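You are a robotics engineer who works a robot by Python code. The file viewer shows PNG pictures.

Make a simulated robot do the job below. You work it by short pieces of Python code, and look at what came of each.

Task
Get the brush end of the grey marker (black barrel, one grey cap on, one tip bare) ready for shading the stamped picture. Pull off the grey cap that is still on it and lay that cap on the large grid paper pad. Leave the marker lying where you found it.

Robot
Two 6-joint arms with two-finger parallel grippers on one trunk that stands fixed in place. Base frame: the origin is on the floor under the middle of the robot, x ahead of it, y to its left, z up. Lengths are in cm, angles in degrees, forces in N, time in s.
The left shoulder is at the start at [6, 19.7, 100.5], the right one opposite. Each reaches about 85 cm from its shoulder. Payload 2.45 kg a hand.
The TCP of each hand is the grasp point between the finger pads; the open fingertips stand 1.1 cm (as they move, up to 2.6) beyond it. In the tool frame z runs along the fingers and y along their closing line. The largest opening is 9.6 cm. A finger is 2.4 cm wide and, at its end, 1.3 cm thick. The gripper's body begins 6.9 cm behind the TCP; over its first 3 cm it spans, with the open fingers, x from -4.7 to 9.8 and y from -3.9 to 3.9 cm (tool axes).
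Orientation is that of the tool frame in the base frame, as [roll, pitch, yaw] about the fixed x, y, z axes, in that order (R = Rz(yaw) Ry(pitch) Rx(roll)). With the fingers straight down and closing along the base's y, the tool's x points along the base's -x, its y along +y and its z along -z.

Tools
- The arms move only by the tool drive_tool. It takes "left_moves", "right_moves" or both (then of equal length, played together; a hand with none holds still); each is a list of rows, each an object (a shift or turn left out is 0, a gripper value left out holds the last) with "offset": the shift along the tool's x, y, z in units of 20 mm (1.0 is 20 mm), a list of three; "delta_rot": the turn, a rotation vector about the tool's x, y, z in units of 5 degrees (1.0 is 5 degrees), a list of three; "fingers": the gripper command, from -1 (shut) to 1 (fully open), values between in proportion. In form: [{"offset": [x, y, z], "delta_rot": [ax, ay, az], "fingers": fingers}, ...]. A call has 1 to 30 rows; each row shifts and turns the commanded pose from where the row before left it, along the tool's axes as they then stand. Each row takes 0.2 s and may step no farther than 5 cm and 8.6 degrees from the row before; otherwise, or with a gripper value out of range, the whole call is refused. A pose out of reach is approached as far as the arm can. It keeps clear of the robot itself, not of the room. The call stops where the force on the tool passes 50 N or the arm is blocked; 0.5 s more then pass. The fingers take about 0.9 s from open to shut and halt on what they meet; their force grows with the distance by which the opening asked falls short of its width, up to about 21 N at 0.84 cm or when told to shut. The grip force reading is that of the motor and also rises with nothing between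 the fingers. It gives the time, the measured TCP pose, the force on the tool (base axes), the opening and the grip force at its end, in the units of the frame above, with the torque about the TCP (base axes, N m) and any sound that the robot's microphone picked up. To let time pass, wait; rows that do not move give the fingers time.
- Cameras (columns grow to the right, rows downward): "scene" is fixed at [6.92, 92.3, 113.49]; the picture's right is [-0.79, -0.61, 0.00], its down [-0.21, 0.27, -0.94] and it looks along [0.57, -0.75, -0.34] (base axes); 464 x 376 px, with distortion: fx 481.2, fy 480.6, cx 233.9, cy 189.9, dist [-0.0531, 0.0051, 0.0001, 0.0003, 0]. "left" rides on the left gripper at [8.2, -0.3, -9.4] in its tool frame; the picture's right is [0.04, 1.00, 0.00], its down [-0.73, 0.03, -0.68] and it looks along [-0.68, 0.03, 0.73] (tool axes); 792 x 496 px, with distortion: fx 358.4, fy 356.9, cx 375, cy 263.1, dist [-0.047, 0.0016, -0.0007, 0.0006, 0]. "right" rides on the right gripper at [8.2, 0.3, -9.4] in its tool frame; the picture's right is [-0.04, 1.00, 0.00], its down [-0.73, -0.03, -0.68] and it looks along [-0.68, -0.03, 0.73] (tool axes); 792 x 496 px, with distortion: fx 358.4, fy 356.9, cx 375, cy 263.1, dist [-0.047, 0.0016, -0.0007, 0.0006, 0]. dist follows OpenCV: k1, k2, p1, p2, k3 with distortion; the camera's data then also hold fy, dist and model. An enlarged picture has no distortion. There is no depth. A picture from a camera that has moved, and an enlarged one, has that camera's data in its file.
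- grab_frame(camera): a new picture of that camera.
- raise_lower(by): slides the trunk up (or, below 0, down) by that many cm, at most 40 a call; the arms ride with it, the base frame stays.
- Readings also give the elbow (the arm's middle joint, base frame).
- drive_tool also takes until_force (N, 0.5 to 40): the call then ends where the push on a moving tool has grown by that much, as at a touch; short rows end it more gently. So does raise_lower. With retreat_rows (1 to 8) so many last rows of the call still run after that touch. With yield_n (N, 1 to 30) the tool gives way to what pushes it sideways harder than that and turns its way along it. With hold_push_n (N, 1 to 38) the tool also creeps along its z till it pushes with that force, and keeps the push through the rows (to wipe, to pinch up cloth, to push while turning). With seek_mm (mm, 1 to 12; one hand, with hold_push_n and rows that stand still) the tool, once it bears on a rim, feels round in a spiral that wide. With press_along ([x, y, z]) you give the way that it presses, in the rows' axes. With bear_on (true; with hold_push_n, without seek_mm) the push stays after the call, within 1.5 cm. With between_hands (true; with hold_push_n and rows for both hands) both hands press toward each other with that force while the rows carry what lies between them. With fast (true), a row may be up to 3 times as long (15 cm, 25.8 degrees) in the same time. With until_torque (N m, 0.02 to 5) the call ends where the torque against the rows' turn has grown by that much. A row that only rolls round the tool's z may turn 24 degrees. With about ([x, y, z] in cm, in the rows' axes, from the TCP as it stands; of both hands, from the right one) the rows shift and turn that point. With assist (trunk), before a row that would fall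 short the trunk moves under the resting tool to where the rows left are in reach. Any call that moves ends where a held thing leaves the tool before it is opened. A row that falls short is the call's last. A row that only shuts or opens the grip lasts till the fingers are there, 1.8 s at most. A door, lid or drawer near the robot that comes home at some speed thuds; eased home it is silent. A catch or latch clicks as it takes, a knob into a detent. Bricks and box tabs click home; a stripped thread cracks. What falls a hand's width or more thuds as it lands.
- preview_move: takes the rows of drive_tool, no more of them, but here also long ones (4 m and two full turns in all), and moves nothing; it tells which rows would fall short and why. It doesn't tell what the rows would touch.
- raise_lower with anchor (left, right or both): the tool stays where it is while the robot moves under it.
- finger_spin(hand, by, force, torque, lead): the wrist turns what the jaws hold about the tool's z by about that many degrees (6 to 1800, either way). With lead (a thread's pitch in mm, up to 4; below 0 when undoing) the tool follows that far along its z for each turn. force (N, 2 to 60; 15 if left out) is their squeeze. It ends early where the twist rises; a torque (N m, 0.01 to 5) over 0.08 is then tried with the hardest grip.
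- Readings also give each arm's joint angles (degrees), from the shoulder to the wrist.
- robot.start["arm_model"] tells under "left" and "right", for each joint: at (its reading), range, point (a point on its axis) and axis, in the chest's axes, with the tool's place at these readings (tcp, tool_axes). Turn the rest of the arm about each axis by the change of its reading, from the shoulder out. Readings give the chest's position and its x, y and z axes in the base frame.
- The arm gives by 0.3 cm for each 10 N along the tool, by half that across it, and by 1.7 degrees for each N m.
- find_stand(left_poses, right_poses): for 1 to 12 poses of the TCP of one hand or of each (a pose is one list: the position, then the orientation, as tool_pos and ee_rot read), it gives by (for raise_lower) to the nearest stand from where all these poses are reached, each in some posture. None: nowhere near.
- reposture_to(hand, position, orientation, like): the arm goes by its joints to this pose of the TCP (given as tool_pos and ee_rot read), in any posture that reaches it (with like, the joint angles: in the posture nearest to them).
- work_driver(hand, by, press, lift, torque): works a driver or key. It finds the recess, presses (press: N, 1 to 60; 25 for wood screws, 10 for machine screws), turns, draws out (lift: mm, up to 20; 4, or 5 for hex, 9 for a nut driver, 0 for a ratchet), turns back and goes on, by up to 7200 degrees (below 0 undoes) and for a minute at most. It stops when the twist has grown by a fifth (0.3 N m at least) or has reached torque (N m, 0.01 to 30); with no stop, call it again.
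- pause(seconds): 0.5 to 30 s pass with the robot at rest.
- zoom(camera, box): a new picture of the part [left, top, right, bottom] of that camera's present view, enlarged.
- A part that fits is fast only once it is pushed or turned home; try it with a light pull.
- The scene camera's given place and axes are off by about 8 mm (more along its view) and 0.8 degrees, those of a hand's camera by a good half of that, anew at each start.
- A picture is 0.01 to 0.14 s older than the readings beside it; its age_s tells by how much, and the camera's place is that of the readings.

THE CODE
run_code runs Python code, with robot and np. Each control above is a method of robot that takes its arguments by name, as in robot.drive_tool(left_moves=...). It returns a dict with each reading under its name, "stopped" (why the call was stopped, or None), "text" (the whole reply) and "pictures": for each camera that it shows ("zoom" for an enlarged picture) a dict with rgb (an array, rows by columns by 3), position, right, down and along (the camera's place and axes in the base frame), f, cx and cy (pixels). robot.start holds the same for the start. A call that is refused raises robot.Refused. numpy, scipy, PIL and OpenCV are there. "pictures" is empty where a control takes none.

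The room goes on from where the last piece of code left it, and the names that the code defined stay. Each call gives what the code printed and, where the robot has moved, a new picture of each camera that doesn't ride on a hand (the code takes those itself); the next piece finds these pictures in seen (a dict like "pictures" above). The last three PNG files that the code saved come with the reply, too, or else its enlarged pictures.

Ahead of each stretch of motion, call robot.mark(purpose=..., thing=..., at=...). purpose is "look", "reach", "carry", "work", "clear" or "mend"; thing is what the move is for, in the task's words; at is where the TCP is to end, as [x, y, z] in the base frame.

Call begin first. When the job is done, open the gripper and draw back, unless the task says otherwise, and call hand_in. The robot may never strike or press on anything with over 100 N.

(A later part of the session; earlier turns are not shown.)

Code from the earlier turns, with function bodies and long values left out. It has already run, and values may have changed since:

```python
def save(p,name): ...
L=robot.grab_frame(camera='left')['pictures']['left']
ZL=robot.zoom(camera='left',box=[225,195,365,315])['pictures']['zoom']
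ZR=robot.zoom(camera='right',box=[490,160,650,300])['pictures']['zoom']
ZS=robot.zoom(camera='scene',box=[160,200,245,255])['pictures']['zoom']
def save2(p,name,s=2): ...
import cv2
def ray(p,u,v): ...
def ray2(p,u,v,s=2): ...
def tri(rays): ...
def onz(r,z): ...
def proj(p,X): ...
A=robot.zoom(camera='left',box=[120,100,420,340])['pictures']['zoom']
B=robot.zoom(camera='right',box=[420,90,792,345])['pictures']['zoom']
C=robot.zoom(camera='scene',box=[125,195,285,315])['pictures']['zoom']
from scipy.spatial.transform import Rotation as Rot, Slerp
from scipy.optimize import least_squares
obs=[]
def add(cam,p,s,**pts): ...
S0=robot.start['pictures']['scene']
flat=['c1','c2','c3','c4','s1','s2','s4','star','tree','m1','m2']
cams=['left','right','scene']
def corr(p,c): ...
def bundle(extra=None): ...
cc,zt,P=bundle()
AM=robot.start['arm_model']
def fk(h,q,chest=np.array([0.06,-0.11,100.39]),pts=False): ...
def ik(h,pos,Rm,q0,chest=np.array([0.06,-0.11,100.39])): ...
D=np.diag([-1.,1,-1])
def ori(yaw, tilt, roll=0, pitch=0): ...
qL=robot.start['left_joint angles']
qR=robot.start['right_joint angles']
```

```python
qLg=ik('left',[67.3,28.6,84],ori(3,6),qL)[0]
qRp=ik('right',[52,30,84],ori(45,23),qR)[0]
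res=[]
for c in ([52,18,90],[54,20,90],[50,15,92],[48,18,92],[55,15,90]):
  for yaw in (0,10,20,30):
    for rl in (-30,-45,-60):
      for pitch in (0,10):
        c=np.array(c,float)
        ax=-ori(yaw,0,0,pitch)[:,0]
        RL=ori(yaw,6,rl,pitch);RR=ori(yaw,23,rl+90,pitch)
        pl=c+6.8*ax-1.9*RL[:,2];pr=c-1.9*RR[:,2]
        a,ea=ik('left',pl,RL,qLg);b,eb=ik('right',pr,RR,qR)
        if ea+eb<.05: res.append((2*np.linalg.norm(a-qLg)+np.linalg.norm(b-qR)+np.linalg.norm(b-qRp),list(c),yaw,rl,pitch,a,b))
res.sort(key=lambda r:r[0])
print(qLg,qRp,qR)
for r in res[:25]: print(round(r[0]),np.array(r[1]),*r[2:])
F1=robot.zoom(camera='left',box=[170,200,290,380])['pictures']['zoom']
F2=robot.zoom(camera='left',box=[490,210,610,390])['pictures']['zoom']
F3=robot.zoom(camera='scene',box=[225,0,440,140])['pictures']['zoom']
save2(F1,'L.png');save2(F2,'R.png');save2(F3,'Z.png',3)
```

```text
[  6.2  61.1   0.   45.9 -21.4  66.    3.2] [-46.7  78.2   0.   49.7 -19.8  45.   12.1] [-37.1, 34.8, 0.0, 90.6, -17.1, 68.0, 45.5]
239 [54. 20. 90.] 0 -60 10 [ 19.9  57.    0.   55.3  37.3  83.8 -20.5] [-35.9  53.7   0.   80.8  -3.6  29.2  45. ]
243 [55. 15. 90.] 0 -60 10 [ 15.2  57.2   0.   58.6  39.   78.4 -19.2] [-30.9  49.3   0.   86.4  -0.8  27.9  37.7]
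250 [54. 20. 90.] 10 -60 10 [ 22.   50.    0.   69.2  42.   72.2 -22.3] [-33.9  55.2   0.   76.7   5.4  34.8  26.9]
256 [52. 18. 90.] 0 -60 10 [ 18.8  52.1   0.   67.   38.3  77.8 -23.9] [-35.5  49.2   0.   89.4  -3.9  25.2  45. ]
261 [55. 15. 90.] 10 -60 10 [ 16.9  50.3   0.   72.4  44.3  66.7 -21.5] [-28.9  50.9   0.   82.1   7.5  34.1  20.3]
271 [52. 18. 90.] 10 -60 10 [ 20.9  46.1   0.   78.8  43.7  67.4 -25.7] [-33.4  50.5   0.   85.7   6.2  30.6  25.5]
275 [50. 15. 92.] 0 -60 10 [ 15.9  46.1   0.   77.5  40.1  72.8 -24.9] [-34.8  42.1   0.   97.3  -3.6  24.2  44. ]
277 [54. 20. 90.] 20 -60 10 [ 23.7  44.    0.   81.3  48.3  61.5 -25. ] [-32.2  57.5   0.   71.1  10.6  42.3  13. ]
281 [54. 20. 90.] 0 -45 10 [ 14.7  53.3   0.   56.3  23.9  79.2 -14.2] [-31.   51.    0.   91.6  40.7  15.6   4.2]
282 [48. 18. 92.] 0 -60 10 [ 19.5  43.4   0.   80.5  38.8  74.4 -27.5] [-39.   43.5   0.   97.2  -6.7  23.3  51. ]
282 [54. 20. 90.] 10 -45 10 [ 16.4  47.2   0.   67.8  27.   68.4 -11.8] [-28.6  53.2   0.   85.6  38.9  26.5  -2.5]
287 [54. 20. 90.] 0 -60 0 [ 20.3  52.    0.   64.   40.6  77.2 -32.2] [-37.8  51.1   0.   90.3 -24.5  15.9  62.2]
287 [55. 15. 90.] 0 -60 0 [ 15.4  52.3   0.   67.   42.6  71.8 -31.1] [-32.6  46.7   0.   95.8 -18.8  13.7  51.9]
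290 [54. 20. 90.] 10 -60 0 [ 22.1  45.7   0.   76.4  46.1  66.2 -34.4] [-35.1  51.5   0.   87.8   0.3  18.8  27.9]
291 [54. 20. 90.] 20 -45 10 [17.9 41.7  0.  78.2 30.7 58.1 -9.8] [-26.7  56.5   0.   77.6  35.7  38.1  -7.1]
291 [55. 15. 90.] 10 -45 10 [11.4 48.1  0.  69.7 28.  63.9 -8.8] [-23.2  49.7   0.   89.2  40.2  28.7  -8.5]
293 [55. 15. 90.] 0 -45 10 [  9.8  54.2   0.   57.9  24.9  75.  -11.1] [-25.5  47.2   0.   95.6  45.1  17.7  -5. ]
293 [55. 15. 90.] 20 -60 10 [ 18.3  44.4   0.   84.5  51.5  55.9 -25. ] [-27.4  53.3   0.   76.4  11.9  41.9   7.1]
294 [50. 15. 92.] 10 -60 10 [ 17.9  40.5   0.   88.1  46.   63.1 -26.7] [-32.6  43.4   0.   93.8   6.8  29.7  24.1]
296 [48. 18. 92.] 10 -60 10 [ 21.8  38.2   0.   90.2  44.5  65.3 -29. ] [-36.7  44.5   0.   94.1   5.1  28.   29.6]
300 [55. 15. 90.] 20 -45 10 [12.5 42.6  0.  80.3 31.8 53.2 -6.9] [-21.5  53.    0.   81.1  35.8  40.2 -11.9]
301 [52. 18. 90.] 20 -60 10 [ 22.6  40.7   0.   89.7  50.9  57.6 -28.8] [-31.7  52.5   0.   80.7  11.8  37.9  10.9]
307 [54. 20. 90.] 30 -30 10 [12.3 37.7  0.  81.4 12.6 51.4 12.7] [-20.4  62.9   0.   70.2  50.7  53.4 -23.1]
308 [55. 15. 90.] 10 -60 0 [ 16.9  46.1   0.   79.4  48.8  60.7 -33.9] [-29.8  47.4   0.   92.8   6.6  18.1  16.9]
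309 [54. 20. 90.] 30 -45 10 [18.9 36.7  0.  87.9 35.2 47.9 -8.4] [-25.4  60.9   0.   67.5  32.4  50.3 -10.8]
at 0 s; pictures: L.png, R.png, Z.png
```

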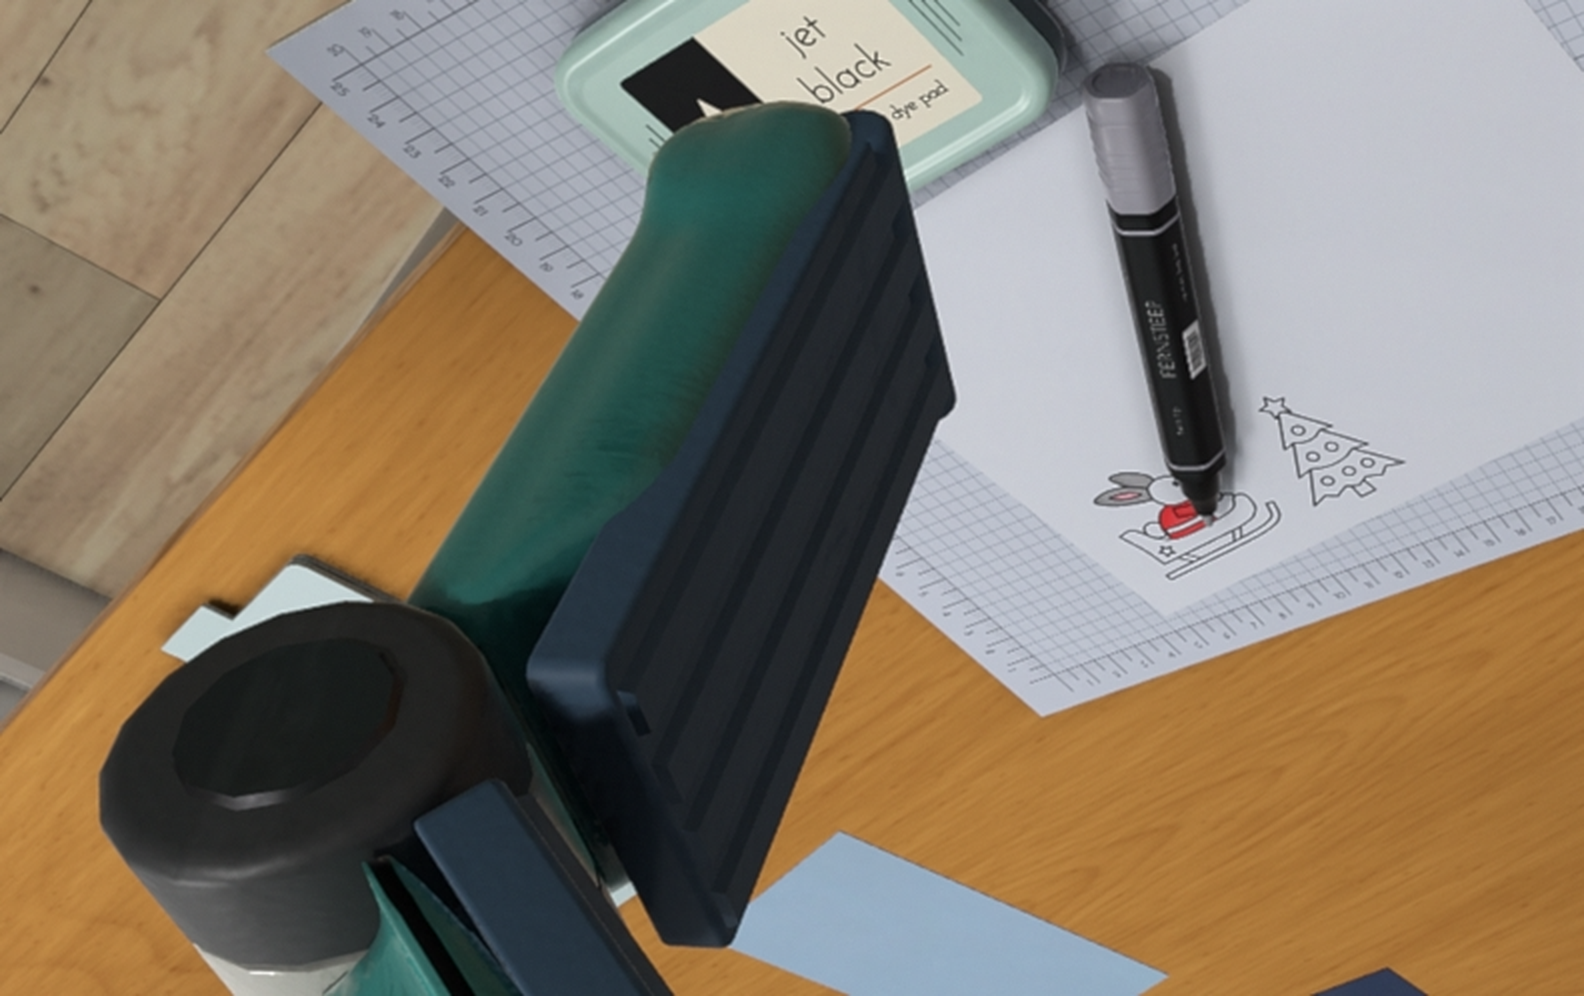

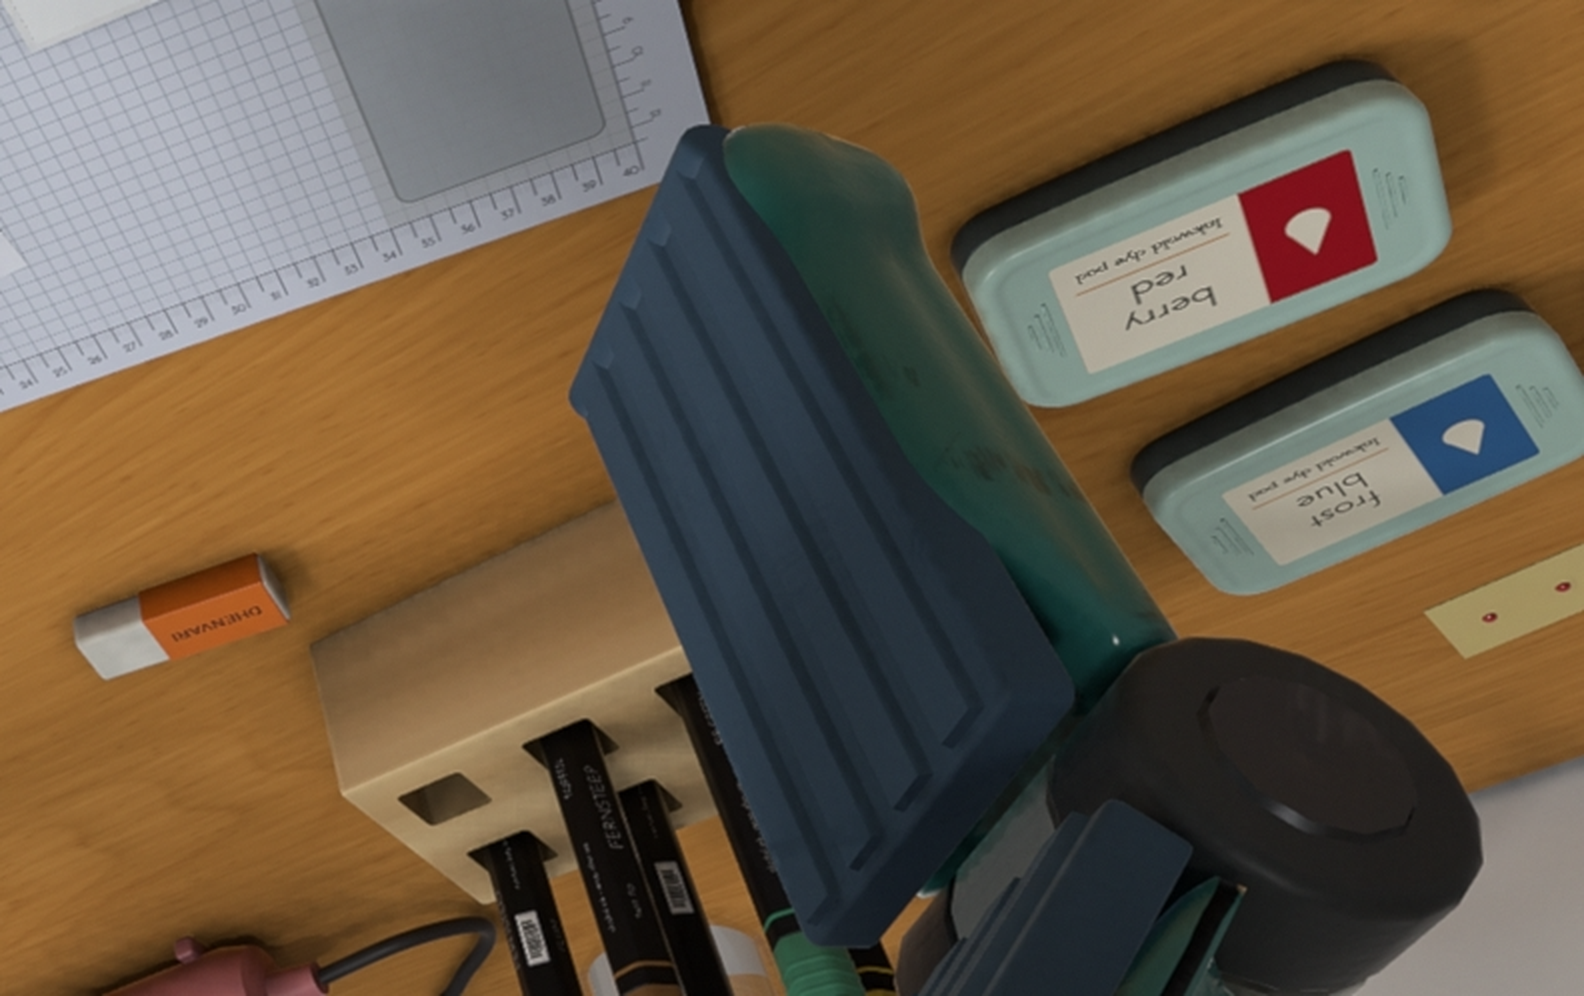

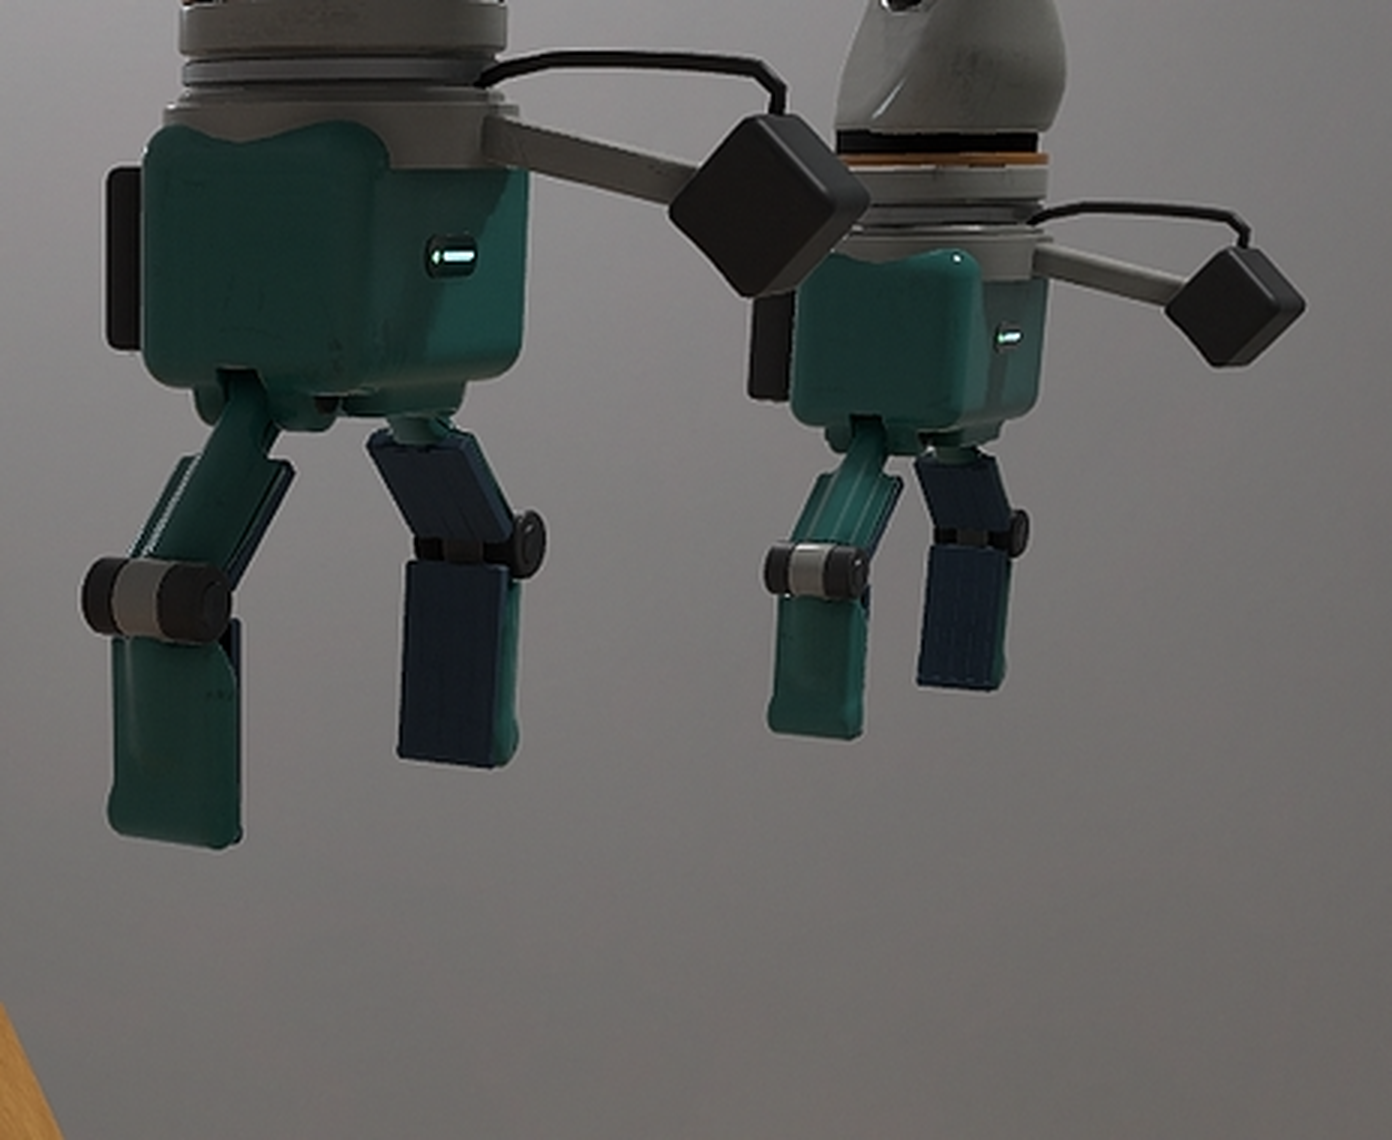

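```python
def pose(r,h): return np.array(r[h+'_tool_pos'],float),Rot.from_euler('xyz',r[h+'_ee_rot'],degrees=True).as_matrix()
st=robot.start
pL,RL=pose(st,'left');pR,RR=pose(st,'right')
def ony(r,p,Rm,y):
    o,d=r;o=Rm.T@(o-p);d=Rm.T@d
    return (o+d*(y-o[1])/d[1]).round(2)
for c in (np.zeros(6),cc['left']):
    print([ony(ray2(corr(F1,c),*uv),pL,RL,-4.8) for uv in [(890,118),(957,405),(735,940),(608,670)]])
    print([ony(ray2(corr(F2,c),*uv),pL,RL,4.8) for uv in [(686,130),(568,403),(808,940),(985,690)]])
for c in (np.zeros(6),cc['scene']):
    print([((proj(corr(F3,c),p+Rm@[x,-4.8,1.1])+.5)*3).round() for p,Rm in((pL,RL),(pR,RR)) for x in (-1.2,1.2)])
cmd={'left':[pL,RL,1.0],'right':[pR,RR,1.0]}
def g2f(g): return float(np.clip(g/4.8-1,-1,1))
def torows(h,poses):
    p,Rm,_=cmd[h];rows=[]
    for q,Q,f in poses:
        row={'offset':(Rm.T@(q-p)/2).tolist(),'delta_rot':(Rot.from_matrix(Rm.T@Q).as_rotvec(degrees=True)/5).tolist()}
        if f is not None: row['fingers']=float(f)
        rows.append(row);p,Rm=q,Q
    return rows
def path(h,p1,R1,n,via=(),f=None,rspan=(0,1),fspan=(0,.7),start=None):
    from math import comb
    p0,R0,f0=start or cmd[h]
    if R1 is None:R1=R0
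    cp=np.array([p0,*via,p1],float);k=len(cp)-1
    tt=np.linspace(0,1,400);cv=sum(comb(k,i)*((1-tt)**(k-i)*tt**i)[:,None]*cp[i] for i in range(k+1))
    sl=np.r_[0,np.cumsum(np.linalg.norm(np.diff(cv,axis=0),axis=1))]+1e-9*tt;sl/=sl[-1]
    S=Slerp([0,1],Rot.from_matrix([R0,R1]));out=[]
    e=lambda t:(1-np.cos(np.pi*np.clip(t,0,1)))/2
    for i in range(1,n+1):
        t=i/n;s=e(t)
        q=np.array([np.interp(s,sl,cv[:,j]) for j in range(3)])
        ff=None if f is None else f0+(f-f0)*np.clip((t-fspan[0])/(fspan[1]-fspan[0]),0,1)
        out.append((q,S(e((t-rspan[0])/(rspan[1]-rspan[0]))).as_matrix(),ff))
    return out
def go(left=None,right=None,preview=False,**kw):
    global last
    a={h+'_moves':torows(h,ps) for h,ps in (('left',left),('right',right)) if ps}
    if preview: print(robot.preview_move(**a)['text']);return
    last=robot.drive_tool(**a,**kw)
    for h,ps in (('left',left),('right',right)):
        if ps:
            fs=[x[2] for x in ps if x[2] is not None]
            cmd[h]=[ps[-1][0],ps[-1][1],fs[-1] if fs else cmd[h][2]]
            if last['stopped']: cmd[h][:2]=pose(last,h)
    print(last['stopped']);print(last['text'])
    return last
RG=ori(3.3,5)
pre=path('left',[67.0,28.65,81.5],RG,14,via=[[66.5,28.7,95]],f=g2f(4.0))
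go(left=pre,preview=True)
```

```text
[array([ 0.32, -4.8 ,  1.22]), array([-2.29, -4.8 ,  1.15]), array([-1.77, -4.8 , -3.63]), array([ 0.61, -4.8 , -3.61])]
[array([ 1.44,  4.8 , -0.43]), array([-0.84,  4.8 , -0.43]), array([-0.58,  4.8 , -4.43]), array([ 1.45,  4.8 , -4.37])]
[array([ 0.44, -4.8 ,  1.49]), array([-2.18, -4.8 ,  1.49]), array([-1.73, -4.8 , -3.23]), array([ 0.67, -4.8 , -3.25])]
[array([1.42, 4.8 , 0.16]), array([-0.87,  4.8 ,  0.14]), array([-0.6 ,  4.8 , -3.91]), array([ 1.42,  4.8 , -3.85])]
[array([388., 722.]), array([481., 735.]), array([909., 656.]), array([982., 663.])]
[array([413., 765.]), array([506., 776.]), array([925., 694.]), array([998., 701.])]
every row is in reach
at 0 s; pictures: scene
```

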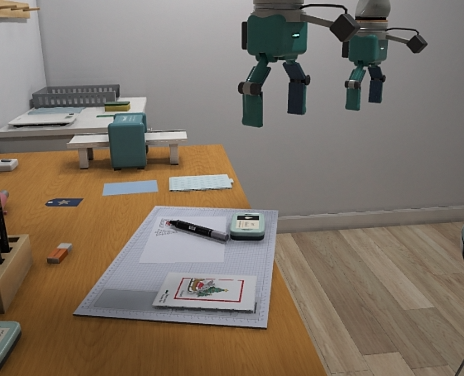

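```python
known=[] # cam,pic,uv,world point,sigma
def addk(cam,p,s,uv,X,sig): known.append((cam,p,(np.array(uv)+.5)/s-.5,np.array(X),sig))
for uv,X in [((890,116),(1.2,-4.8,1.1)),((957,407),(-1.2,-4.8,1.1))]: addk('left',F1,2,uv,pL+RL@X,5)
for uv,X in [((686,128),(1.2,4.8,1.1)),((568,405),(-1.2,4.8,1.1))]: addk('left',F2,2,uv,pL+RL@X,5)
for uv,X in [((398,757),pL+RL@[-1.2,-4.8,1.1]),((494,768),pL+RL@[1.2,-4.8,1.1]),((917,685),pR+RR@[-1.2,-4.8,1.1]),((993,691),pR+RR@[1.2,-4.8,1.1])]: addk('scene',F3,3,uv,X,1.5)
def extra(cc,z,P):
    r=[]
    for c,p,uv,X,s in known: r+=list((proj(corr(p,cc[c]),X)-uv)/s)
    return r
cc,zt,P=bundle(extra)
print({k:v.round(2) for k,v in cc.items()},zt,np.round(extra(cc,zt,P),1))
for n in ('capend','tip','P','F'): print(n,P[n].round(2))
for a,b in [('c1','c2'),('c1','c4'),('s1','s2'),('s1','s4')]: print(a,b,np.linalg.norm(P[a]-P[b]))
G1=robot.zoom(camera='right',box=[170,200,290,380])['pictures']['zoom']
G2=robot.zoom(camera='right',box=[480,195,600,375])['pictures']['zoom']
save2(G1,'L.png');save2(G2,'R.png')
```

```text
cost 21.398120280344507 sd z 0.21738326899826255
{'left': array([-0.4 , -0.69,  0.48,  0.23,  0.18, -0.52]), 'right': array([-0.09, -0.19, -0.45, -0.09,  0.06,  0.26]), 'scene': array([-0.21, -0.03,  0.7 ,  0.72, -0.04,  0.41])} 74.56951074131692 [-0.1  0.1 -0.2 -0.6 -0.1  0.1 -0.1 -0.7  0.1 -0.4 -0.3 -0.3  0.1  0.2
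 -0.4  0.4]
capend [58.39 27.89 75.36]
tip [73.   28.73 75.27]
P [64.28 28.23 76.1 ]
F [66.57 28.38 76.08]
c1 c2 42.8041882822662
c1 c4 27.477319767711517
s1 s2 14.525011548082894
s1 s4 20.658961130882684
at 0 s; pictures: L.png, R.png
```

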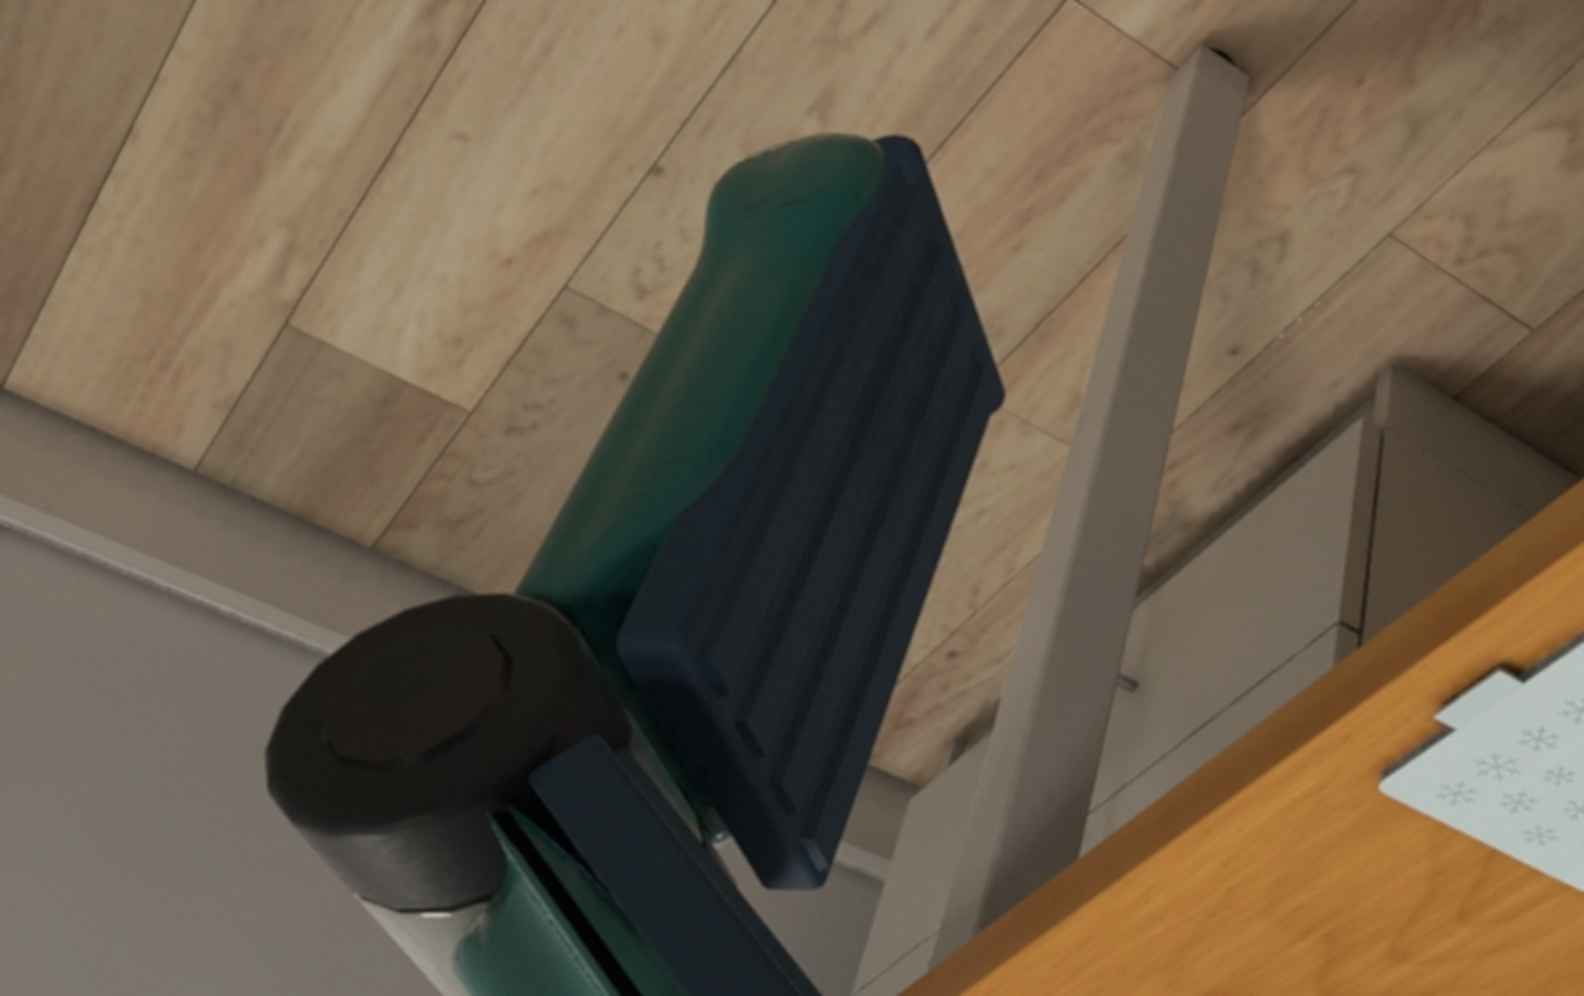

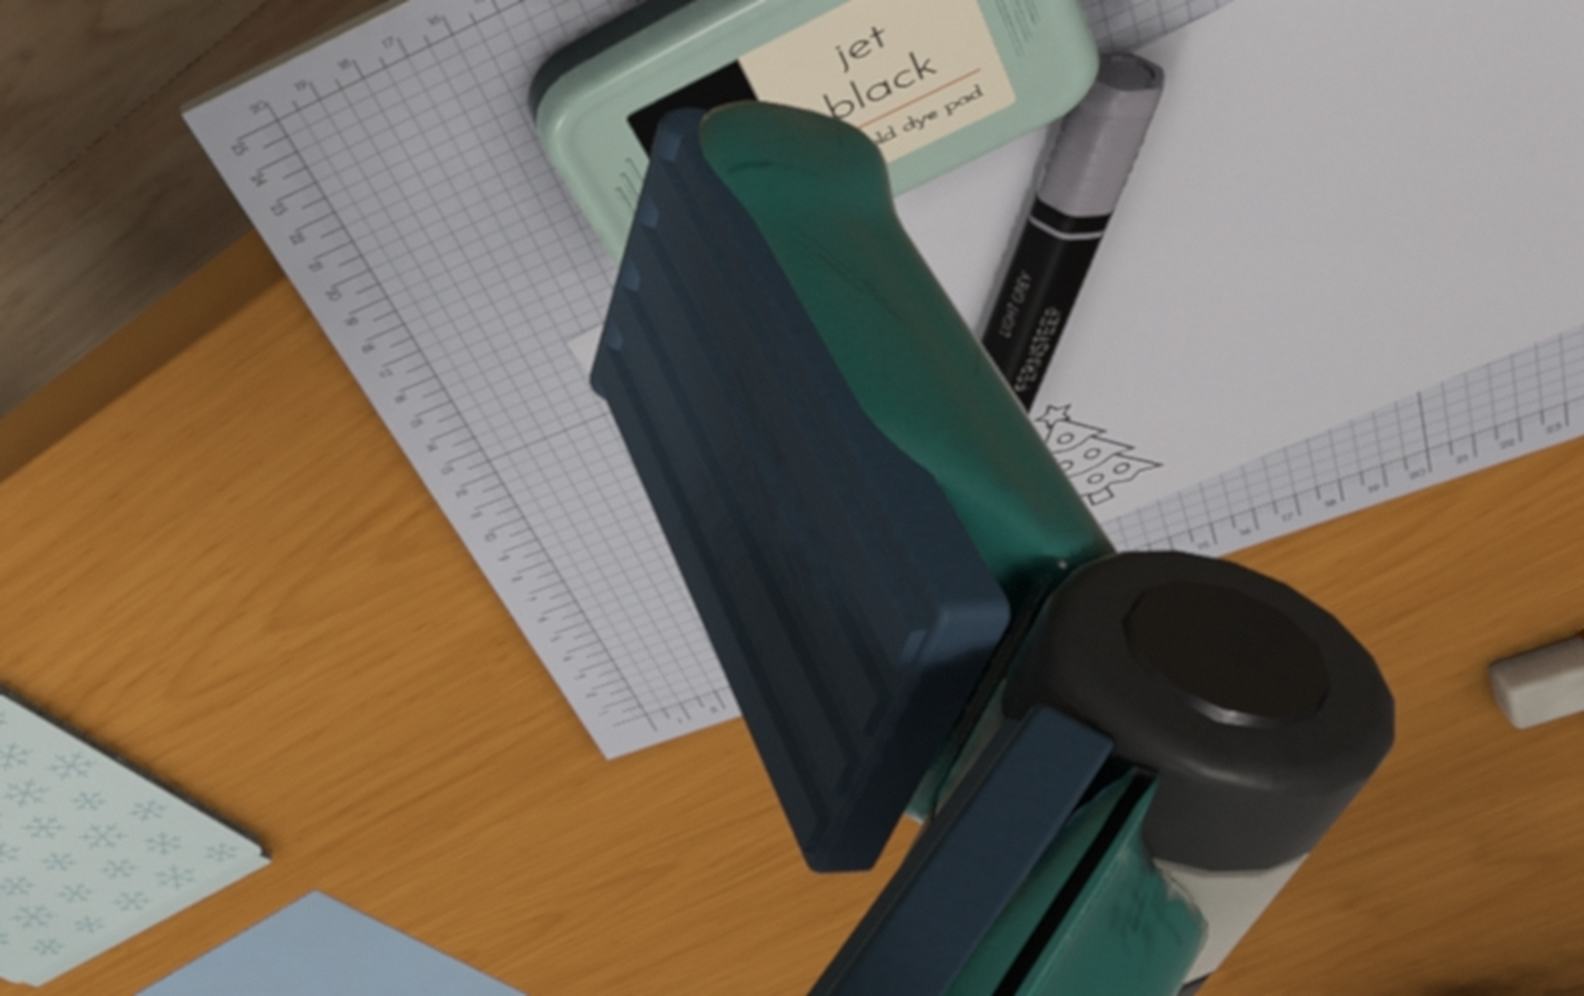

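```python
for uv,X in [((916,139),(1.2,-4.8,1.1)),((1006,400),(-1.2,-4.8,1.1))]: addk('right',G1,2,uv,pR+RR@X,5)
for uv,X in [((664,114),(1.2,4.8,1.1)),((589,387),(-1.2,4.8,1.1))]: addk('right',G2,2,uv,pR+RR@X,5)
cc,zt,P=bundle(extra)
print({k:v.round(2) for k,v in cc.items()},zt,np.round(extra(cc,zt,P),1))
for n in ('capend','tip','P','F'): print(n,P[n].round(2))
a=onz(ray2(corr(G2,cc['right']),281,121),zt);b=onz(ray2(corr(G2,cc['right']),647,716),zt);print('25cm',np.linalg.norm(a-b))
RG=ori(3.3,5)
tgt=[66.8,28.4,81.5]
robot.mark(purpose='reach',thing='grey marker',at=[67.0,28.4,77.3])
pre=path('left',tgt,RG,15,via=[[65.5,28.4,95]],f=g2f(4.0))
go(left=pre)
L1=robot.grab_frame(camera='left')['pictures']['left']
H1=robot.zoom(camera='left',box=[270,120,520,280])['pictures']['zoom']
HS=robot.zoom(camera='scene',box=[150,170,250,250])['pictures']['zoom']
save2(L1,'L.png');save2(H1,'R.png');save2(HS,'Z.png',3)
```

```text
cost 23.051815736766393 sd z 0.13264495774246451
{'left': array([-0.39, -0.69,  0.46,  0.23,  0.12, -0.54]), 'right': array([-0.39, -0.24, -0.5 , -0.15,  0.03,  0.3 ]), 'scene': array([-0.27,  0.05,  0.24,  0.71, -0.05,  0.39])} 74.30830567526914 [ 0.1  0.2  0.  -0.6 -0.1  0.2 -0.1 -0.7  0.3 -0.6 -0.3 -0.5 -0.2  0.1
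 -0.8  0.3 -0.3  0.3 -0.3 -0.2 -0.  -0.1  0.1 -0.7]
capend [58.57 27.78 75.11]
tip [73.31 28.62 75.  ]
P [64.52 28.12 75.85]
F [66.82 28.28 75.83]
25cm 24.949543081988498
None
clock: 4.1
left_tool_pos: [67.03, 28.48, 81.67]
left_ee_rot: [179.8, 4.7, -176.8]
left_ft_force: [0.1, 0.2, 0.0]
left_wrist_torque: [-0.02, -0.01, -0.01]
left_finger_gap: 4.04
left_gripper_force: 0.0
left_joint angles: [6.6, 62.8, 0.0, 46.3, -21.8, 65.1, 4.1]
left_elbow: [37.06, 27.42, 110.9]
right_tool_pos: [43.81, 3.02, 99.08]
right_ee_rot: [-179.9, -0.1, -179.9]
right_ft_force: [-0.6, 0.4, 0.5]
right_wrist_torque: [0.0, 0.0, 0.0]
right_finger_gap: 9.56
right_gripper_force: 0.1
right_joint angles: [-37.1, 34.9, 0.0, 90.4, -17.1, 68.0, 45.4]
right_elbow: [23.56, -15.69, 129.08]
left joints allow a turn about the tool's z of: [170.0, -160.0]
trunk travel left (down, up): [-48.0, 11.0]
chest position: [0.07, -0.11, 100.39]
chest axes: [[1.0, 0.0003, -0.0007], [-0.0003, 1.0, 0.0], [0.0007, 0.0, 1.0]]
at 4 s; pictures: scene, L.png, R.png, Z.png
```

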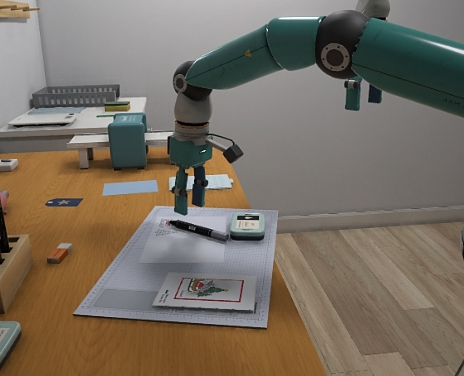

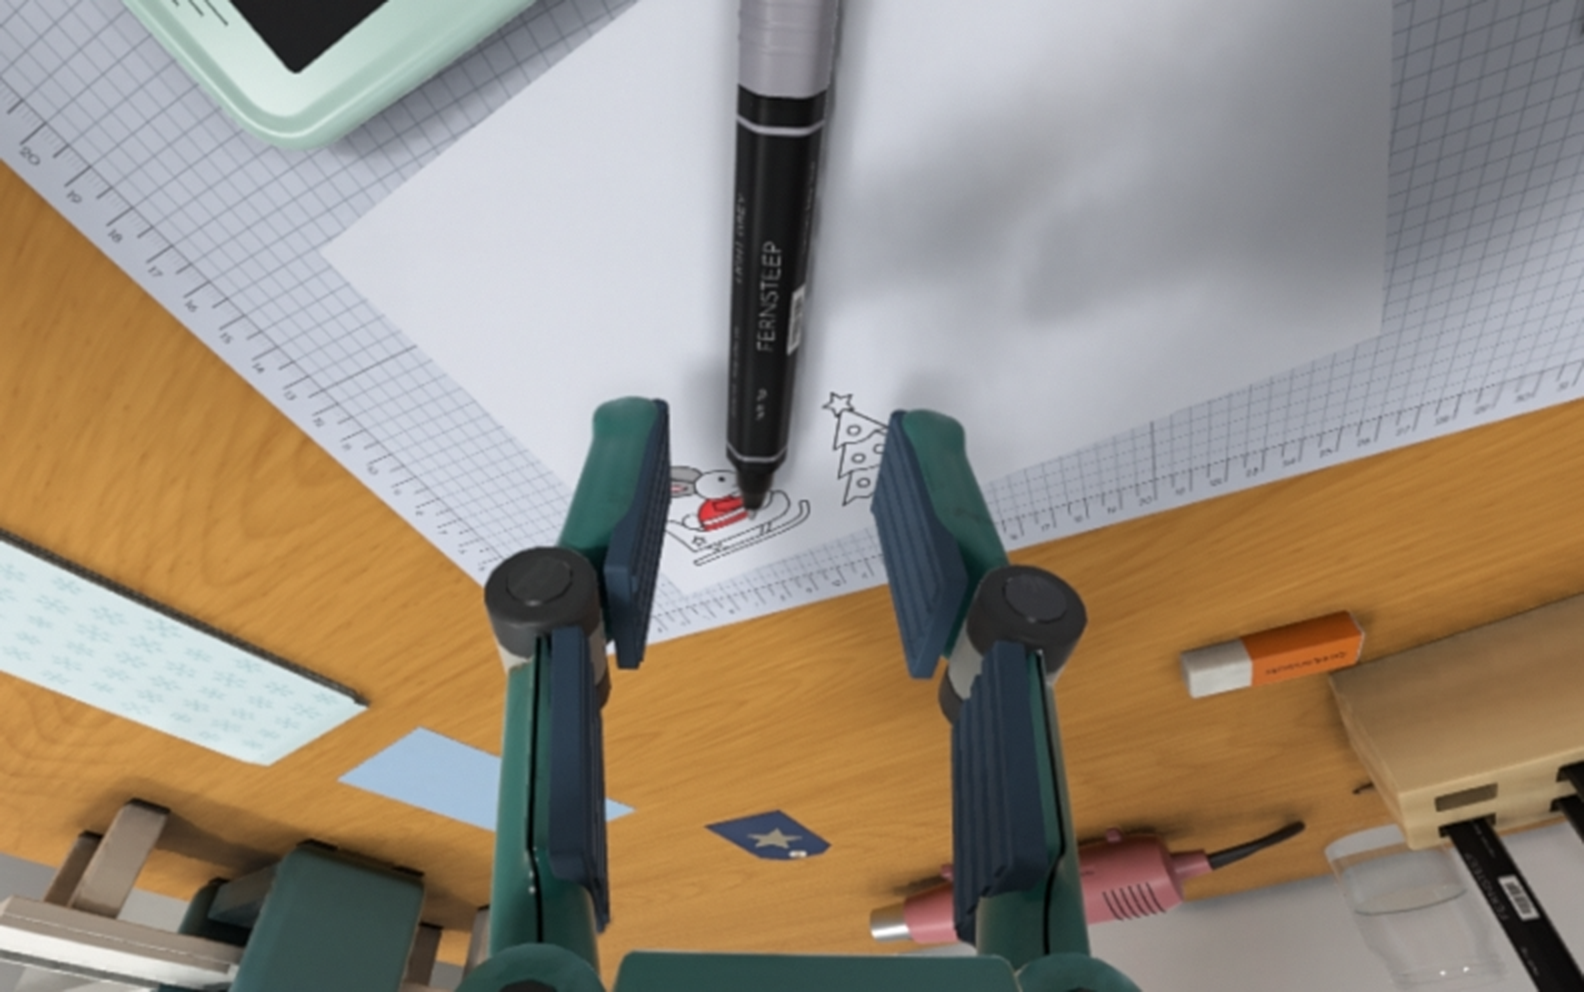

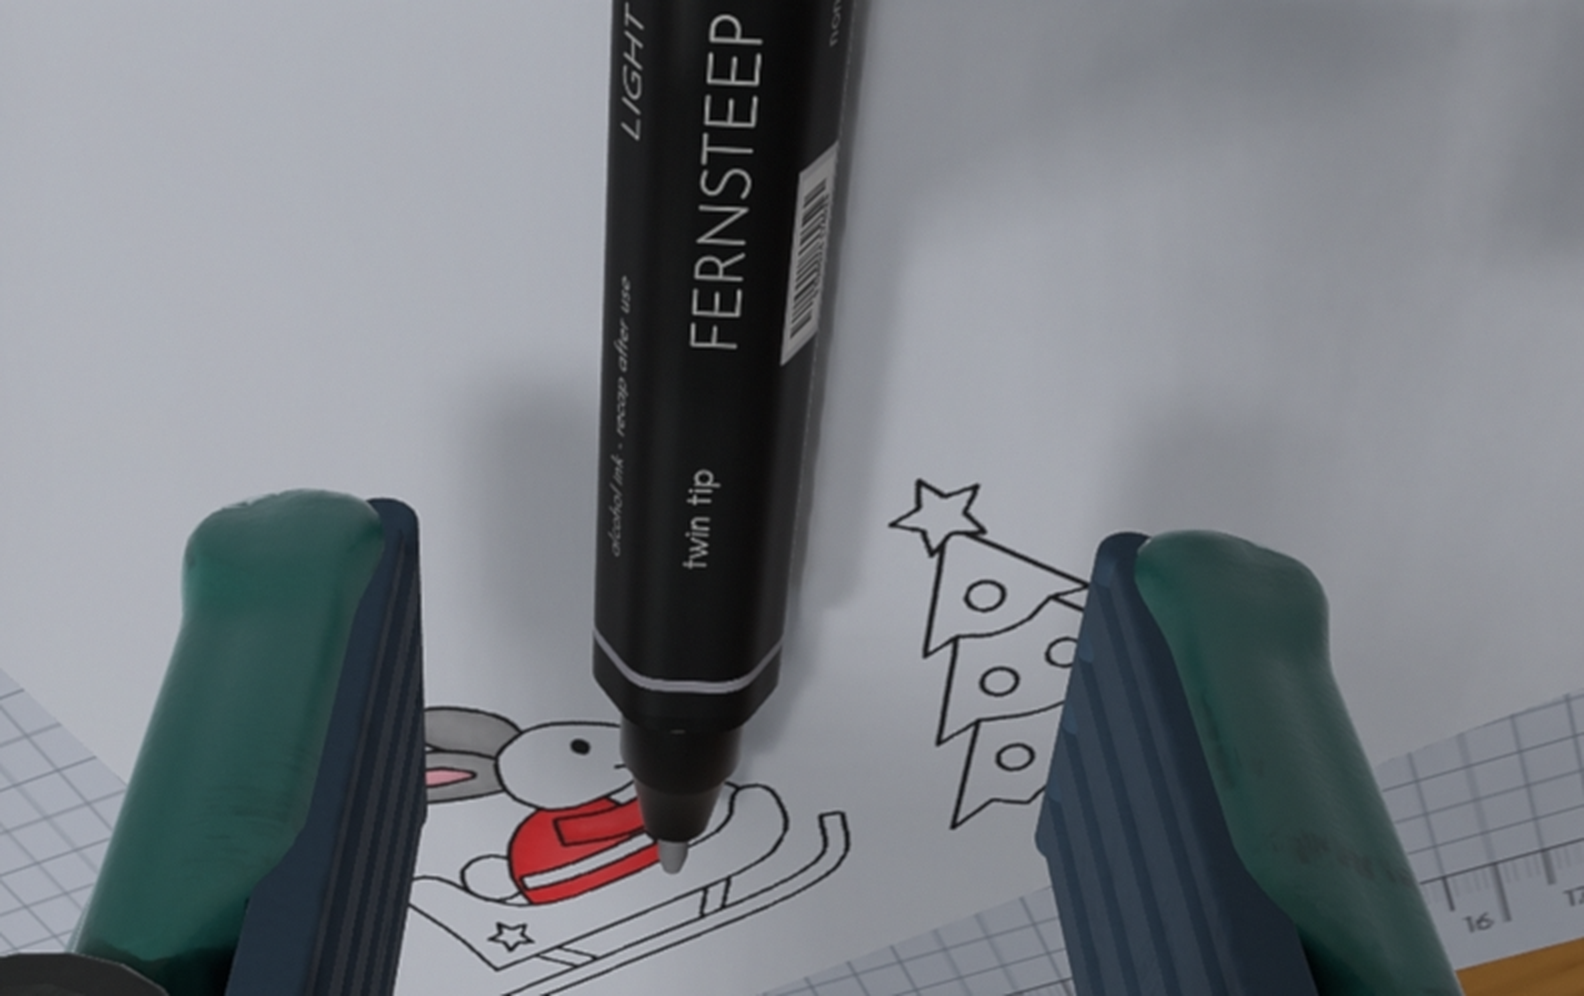

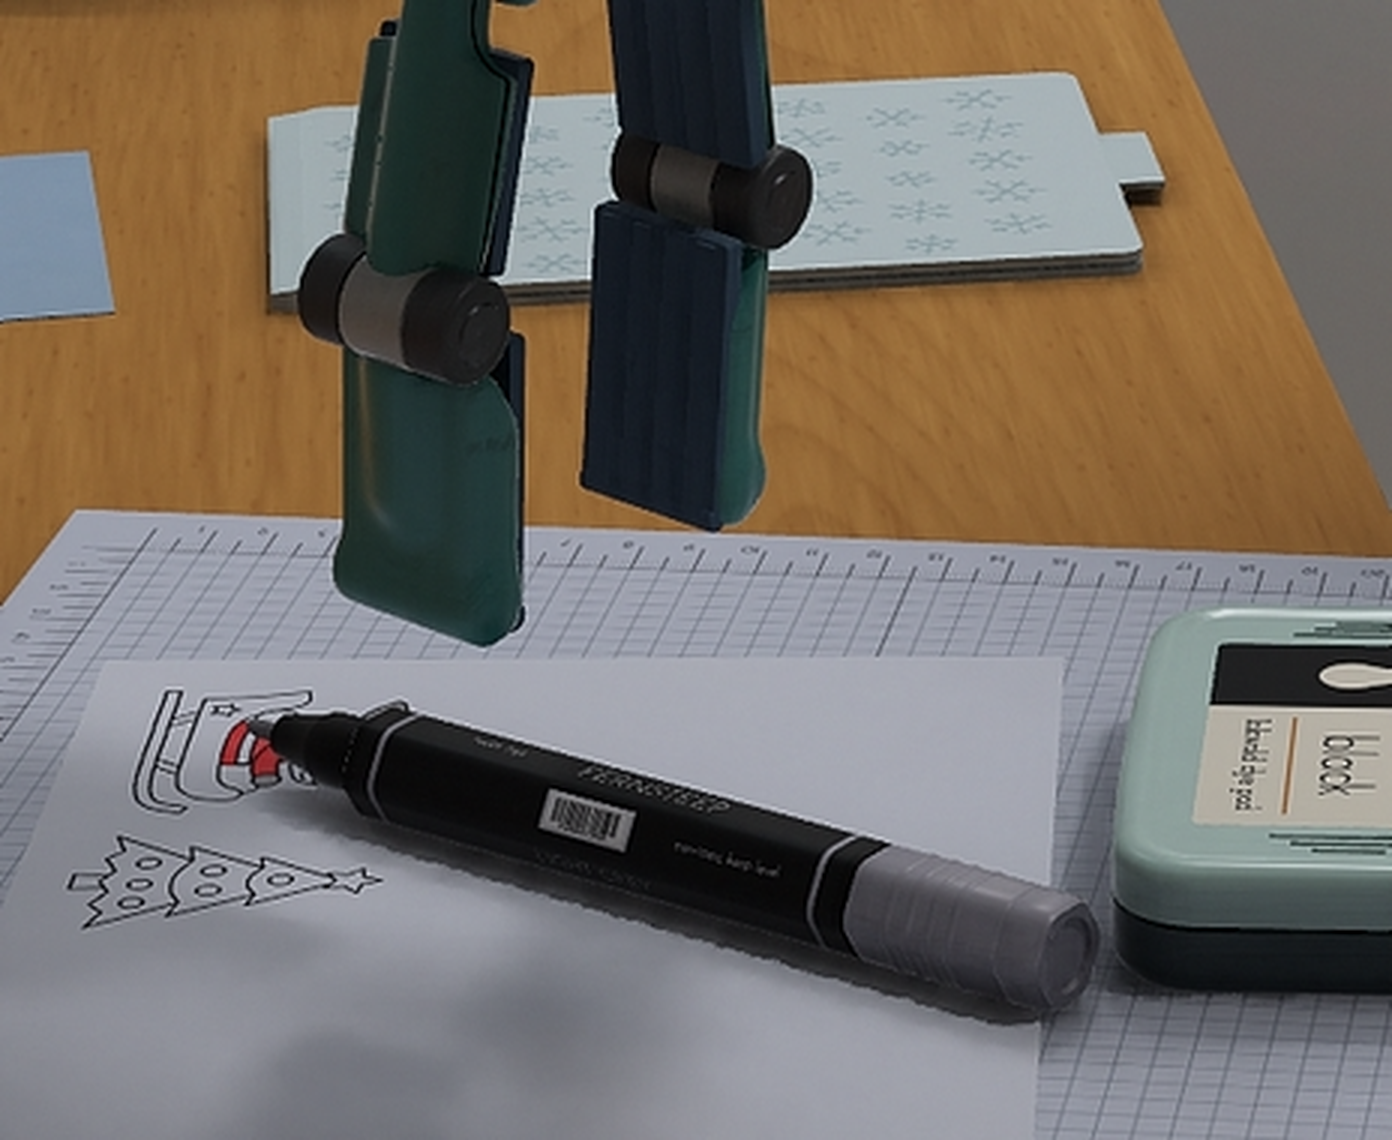

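```python
p1,R1=pose(last,'left')
add('left',H1,2,star=(943,516),tip=(673,872),P=(736,25),F=(714,342))
add('left',L1,2,s4=(322,249),s2=(1381,336))
print([ony(ray2(corr(H1,cc['left']),*uv),p1,R1,-2.02) for uv in [(417,502),(428,820)]])
print([ony(ray2(corr(H1,cc['left']),*uv),p1,R1,2.02) for uv in [(1100,537),(1034,847)]])
print([ony(ray2(corr(HS,cc['scene']),*uv,3),p1,R1,-2.02) for uv in [(580,488),(716,532)]])
for uv,X in [((417,502),(1.2,-2.02,2.55)),((428,820),(-1.2,-2.02,2.55)),((1100,537),(1.2,2.02,2.55)),((1034,847),(-1.2,2.02,2.55))]: addk('left',H1,2,uv,p1+R1@X,6)
for uv,X in [((580,488),(-1.2,-2.02,2.55)),((716,532),(1.2,-2.02,2.55))]: addk('scene',HS,3,uv,p1+R1@X,2.5)
cc,zt,P=bundle(extra)
print({k:v.round(2) for k,v in cc.items()},zt,np.round(extra(cc,zt,P),1))
for n in ('capend','tip','P','F','star'): print(n,P[n].round(2))
q=corr(L1,cc['left'])
for uv in [(738,86),(828,90),(727,447),(786,450)]: print(onz(ray2(q,*uv),zt+.78))
print('cap joint',onz(ray2(q,782,96),zt+1.55))
```

```text
[array([ 0.96, -2.02,  3.05]), array([-1.65, -2.02,  3.08])]
[array([1.44, 2.02, 2.26]), array([-0.94,  2.02,  2.24])]
[array([-1.05, -2.02,  2.52]), array([ 1.41, -2.02,  2.47])]
cost 32.07424033376844 sd z 0.05621665856194454
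{'left': array([-0.47, -0.67,  0.47,  0.25,  0.28, -0.61]), 'right': array([-0.38, -0.26, -0.46, -0.22,  0.05,  0.26]), 'scene': array([-0.17,  0.01,  0.04,  0.67, -0.15,  0.4 ])} 74.24746071859737 [ 0.6 -0.2  0.4 -0.9  0.5  0.1  0.3 -0.8  0.3 -0.4 -0.3 -0.3  0.   0.
 -0.6  0.2 -0.6  0.3 -0.6 -0.1  0.  -0.1  0.1 -0.6 -0.2  0.7 -0.4 -0.2
 -0.7  0.4 -0.6 -0.3 -0.2 -0.4 -0.8 -0.2]
capend [58.63 27.82 75.06]
tip [73.35 28.73 74.99]
P [64.55 28.18 75.8 ]
F [66.91 28.33 75.78]
star [69.39 30.64 74.27]
[61.96 27.22 75.03]
[61.84 28.84 75.03]
[70.56 27.75 75.03]
[70.49 29.32 75.03]
cap joint [61.82 27.98 75.8 ]
at 4 s; pictures: none, as the robot has not moved
```

```python
print(fk('left',last['left_joint angles'],np.array(last['chest position']))[0], L1['position']-R1@[8.2,-.3,-9.4],p1)
cmd['left'][0]=p1-np.array([.05,.02,.04])
RG=ori(3.4,5)
grasp=np.array([66.85,28.32,77.12])
go(left=path('left',grasp,RG,9,f=g2f(3.0)),until_force=3)
H2=robot.zoom(camera='left',box=[270,120,520,280])['pictures']['zoom']
HS2=robot.zoom(camera='scene',box=[160,195,235,250])['pictures']['zoom']
save2(H2,'R.png');save2(HS2,'Z.png',3)
```

```text
[66.97372499 28.31112553 81.93670338] [67.01003653 28.41147841 81.59460508] [67.03 28.48 81.67]
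stopped in row 9 (left hand): the force on the tool changed by as much as was asked; the commanded pose now lies on the row's line, as far along as the tool got
clock: 6.9
left_tool_pos: [66.52, 28.25, 77.14]
left_ee_rot: [-179.9, 5.1, -176.4]
left_ft_force: [0.9, -0.2, 0.2]
left_wrist_torque: [0.0, -0.03, 0.0]
left_finger_gap: 2.86
left_gripper_force: 0.0
left_joint angles: [8.1, 65.0, 0.0, 50.4, -22.7, 58.5, 5.6]
left_elbow: [37.66, 27.99, 109.25]
right_tool_pos: [43.81, 3.01, 99.08]
right_ee_rot: [-179.9, -0.1, -179.9]
right_ft_force: [0.3, -0.1, -0.4]
right_wrist_torque: [-0.01, 0.0, 0.01]
right_finger_gap: 9.56
right_gripper_force: 0.0
right_joint angles: [-37.1, 34.9, 0.0, 90.4, -17.1, 68.0, 45.4]
right_elbow: [23.56, -15.69, 129.08]
left joints allow a turn about the tool's z of: [170.0, -160.0]
trunk travel left (down, up): [-48.0, 11.0]
chest position: [0.07, -0.11, 100.39]
chest axes: [[1.0, 0.0002, -0.0007], [-0.0002, 1.0, 0.0], [0.0007, 0.0, 1.0]]
stopped in row 9 (left hand): the force on the tool changed by as much as was asked; the commanded pose now lies on the row's line, as far along as the tool got
at 7 s; pictures: scene, R.png, Z.png
```

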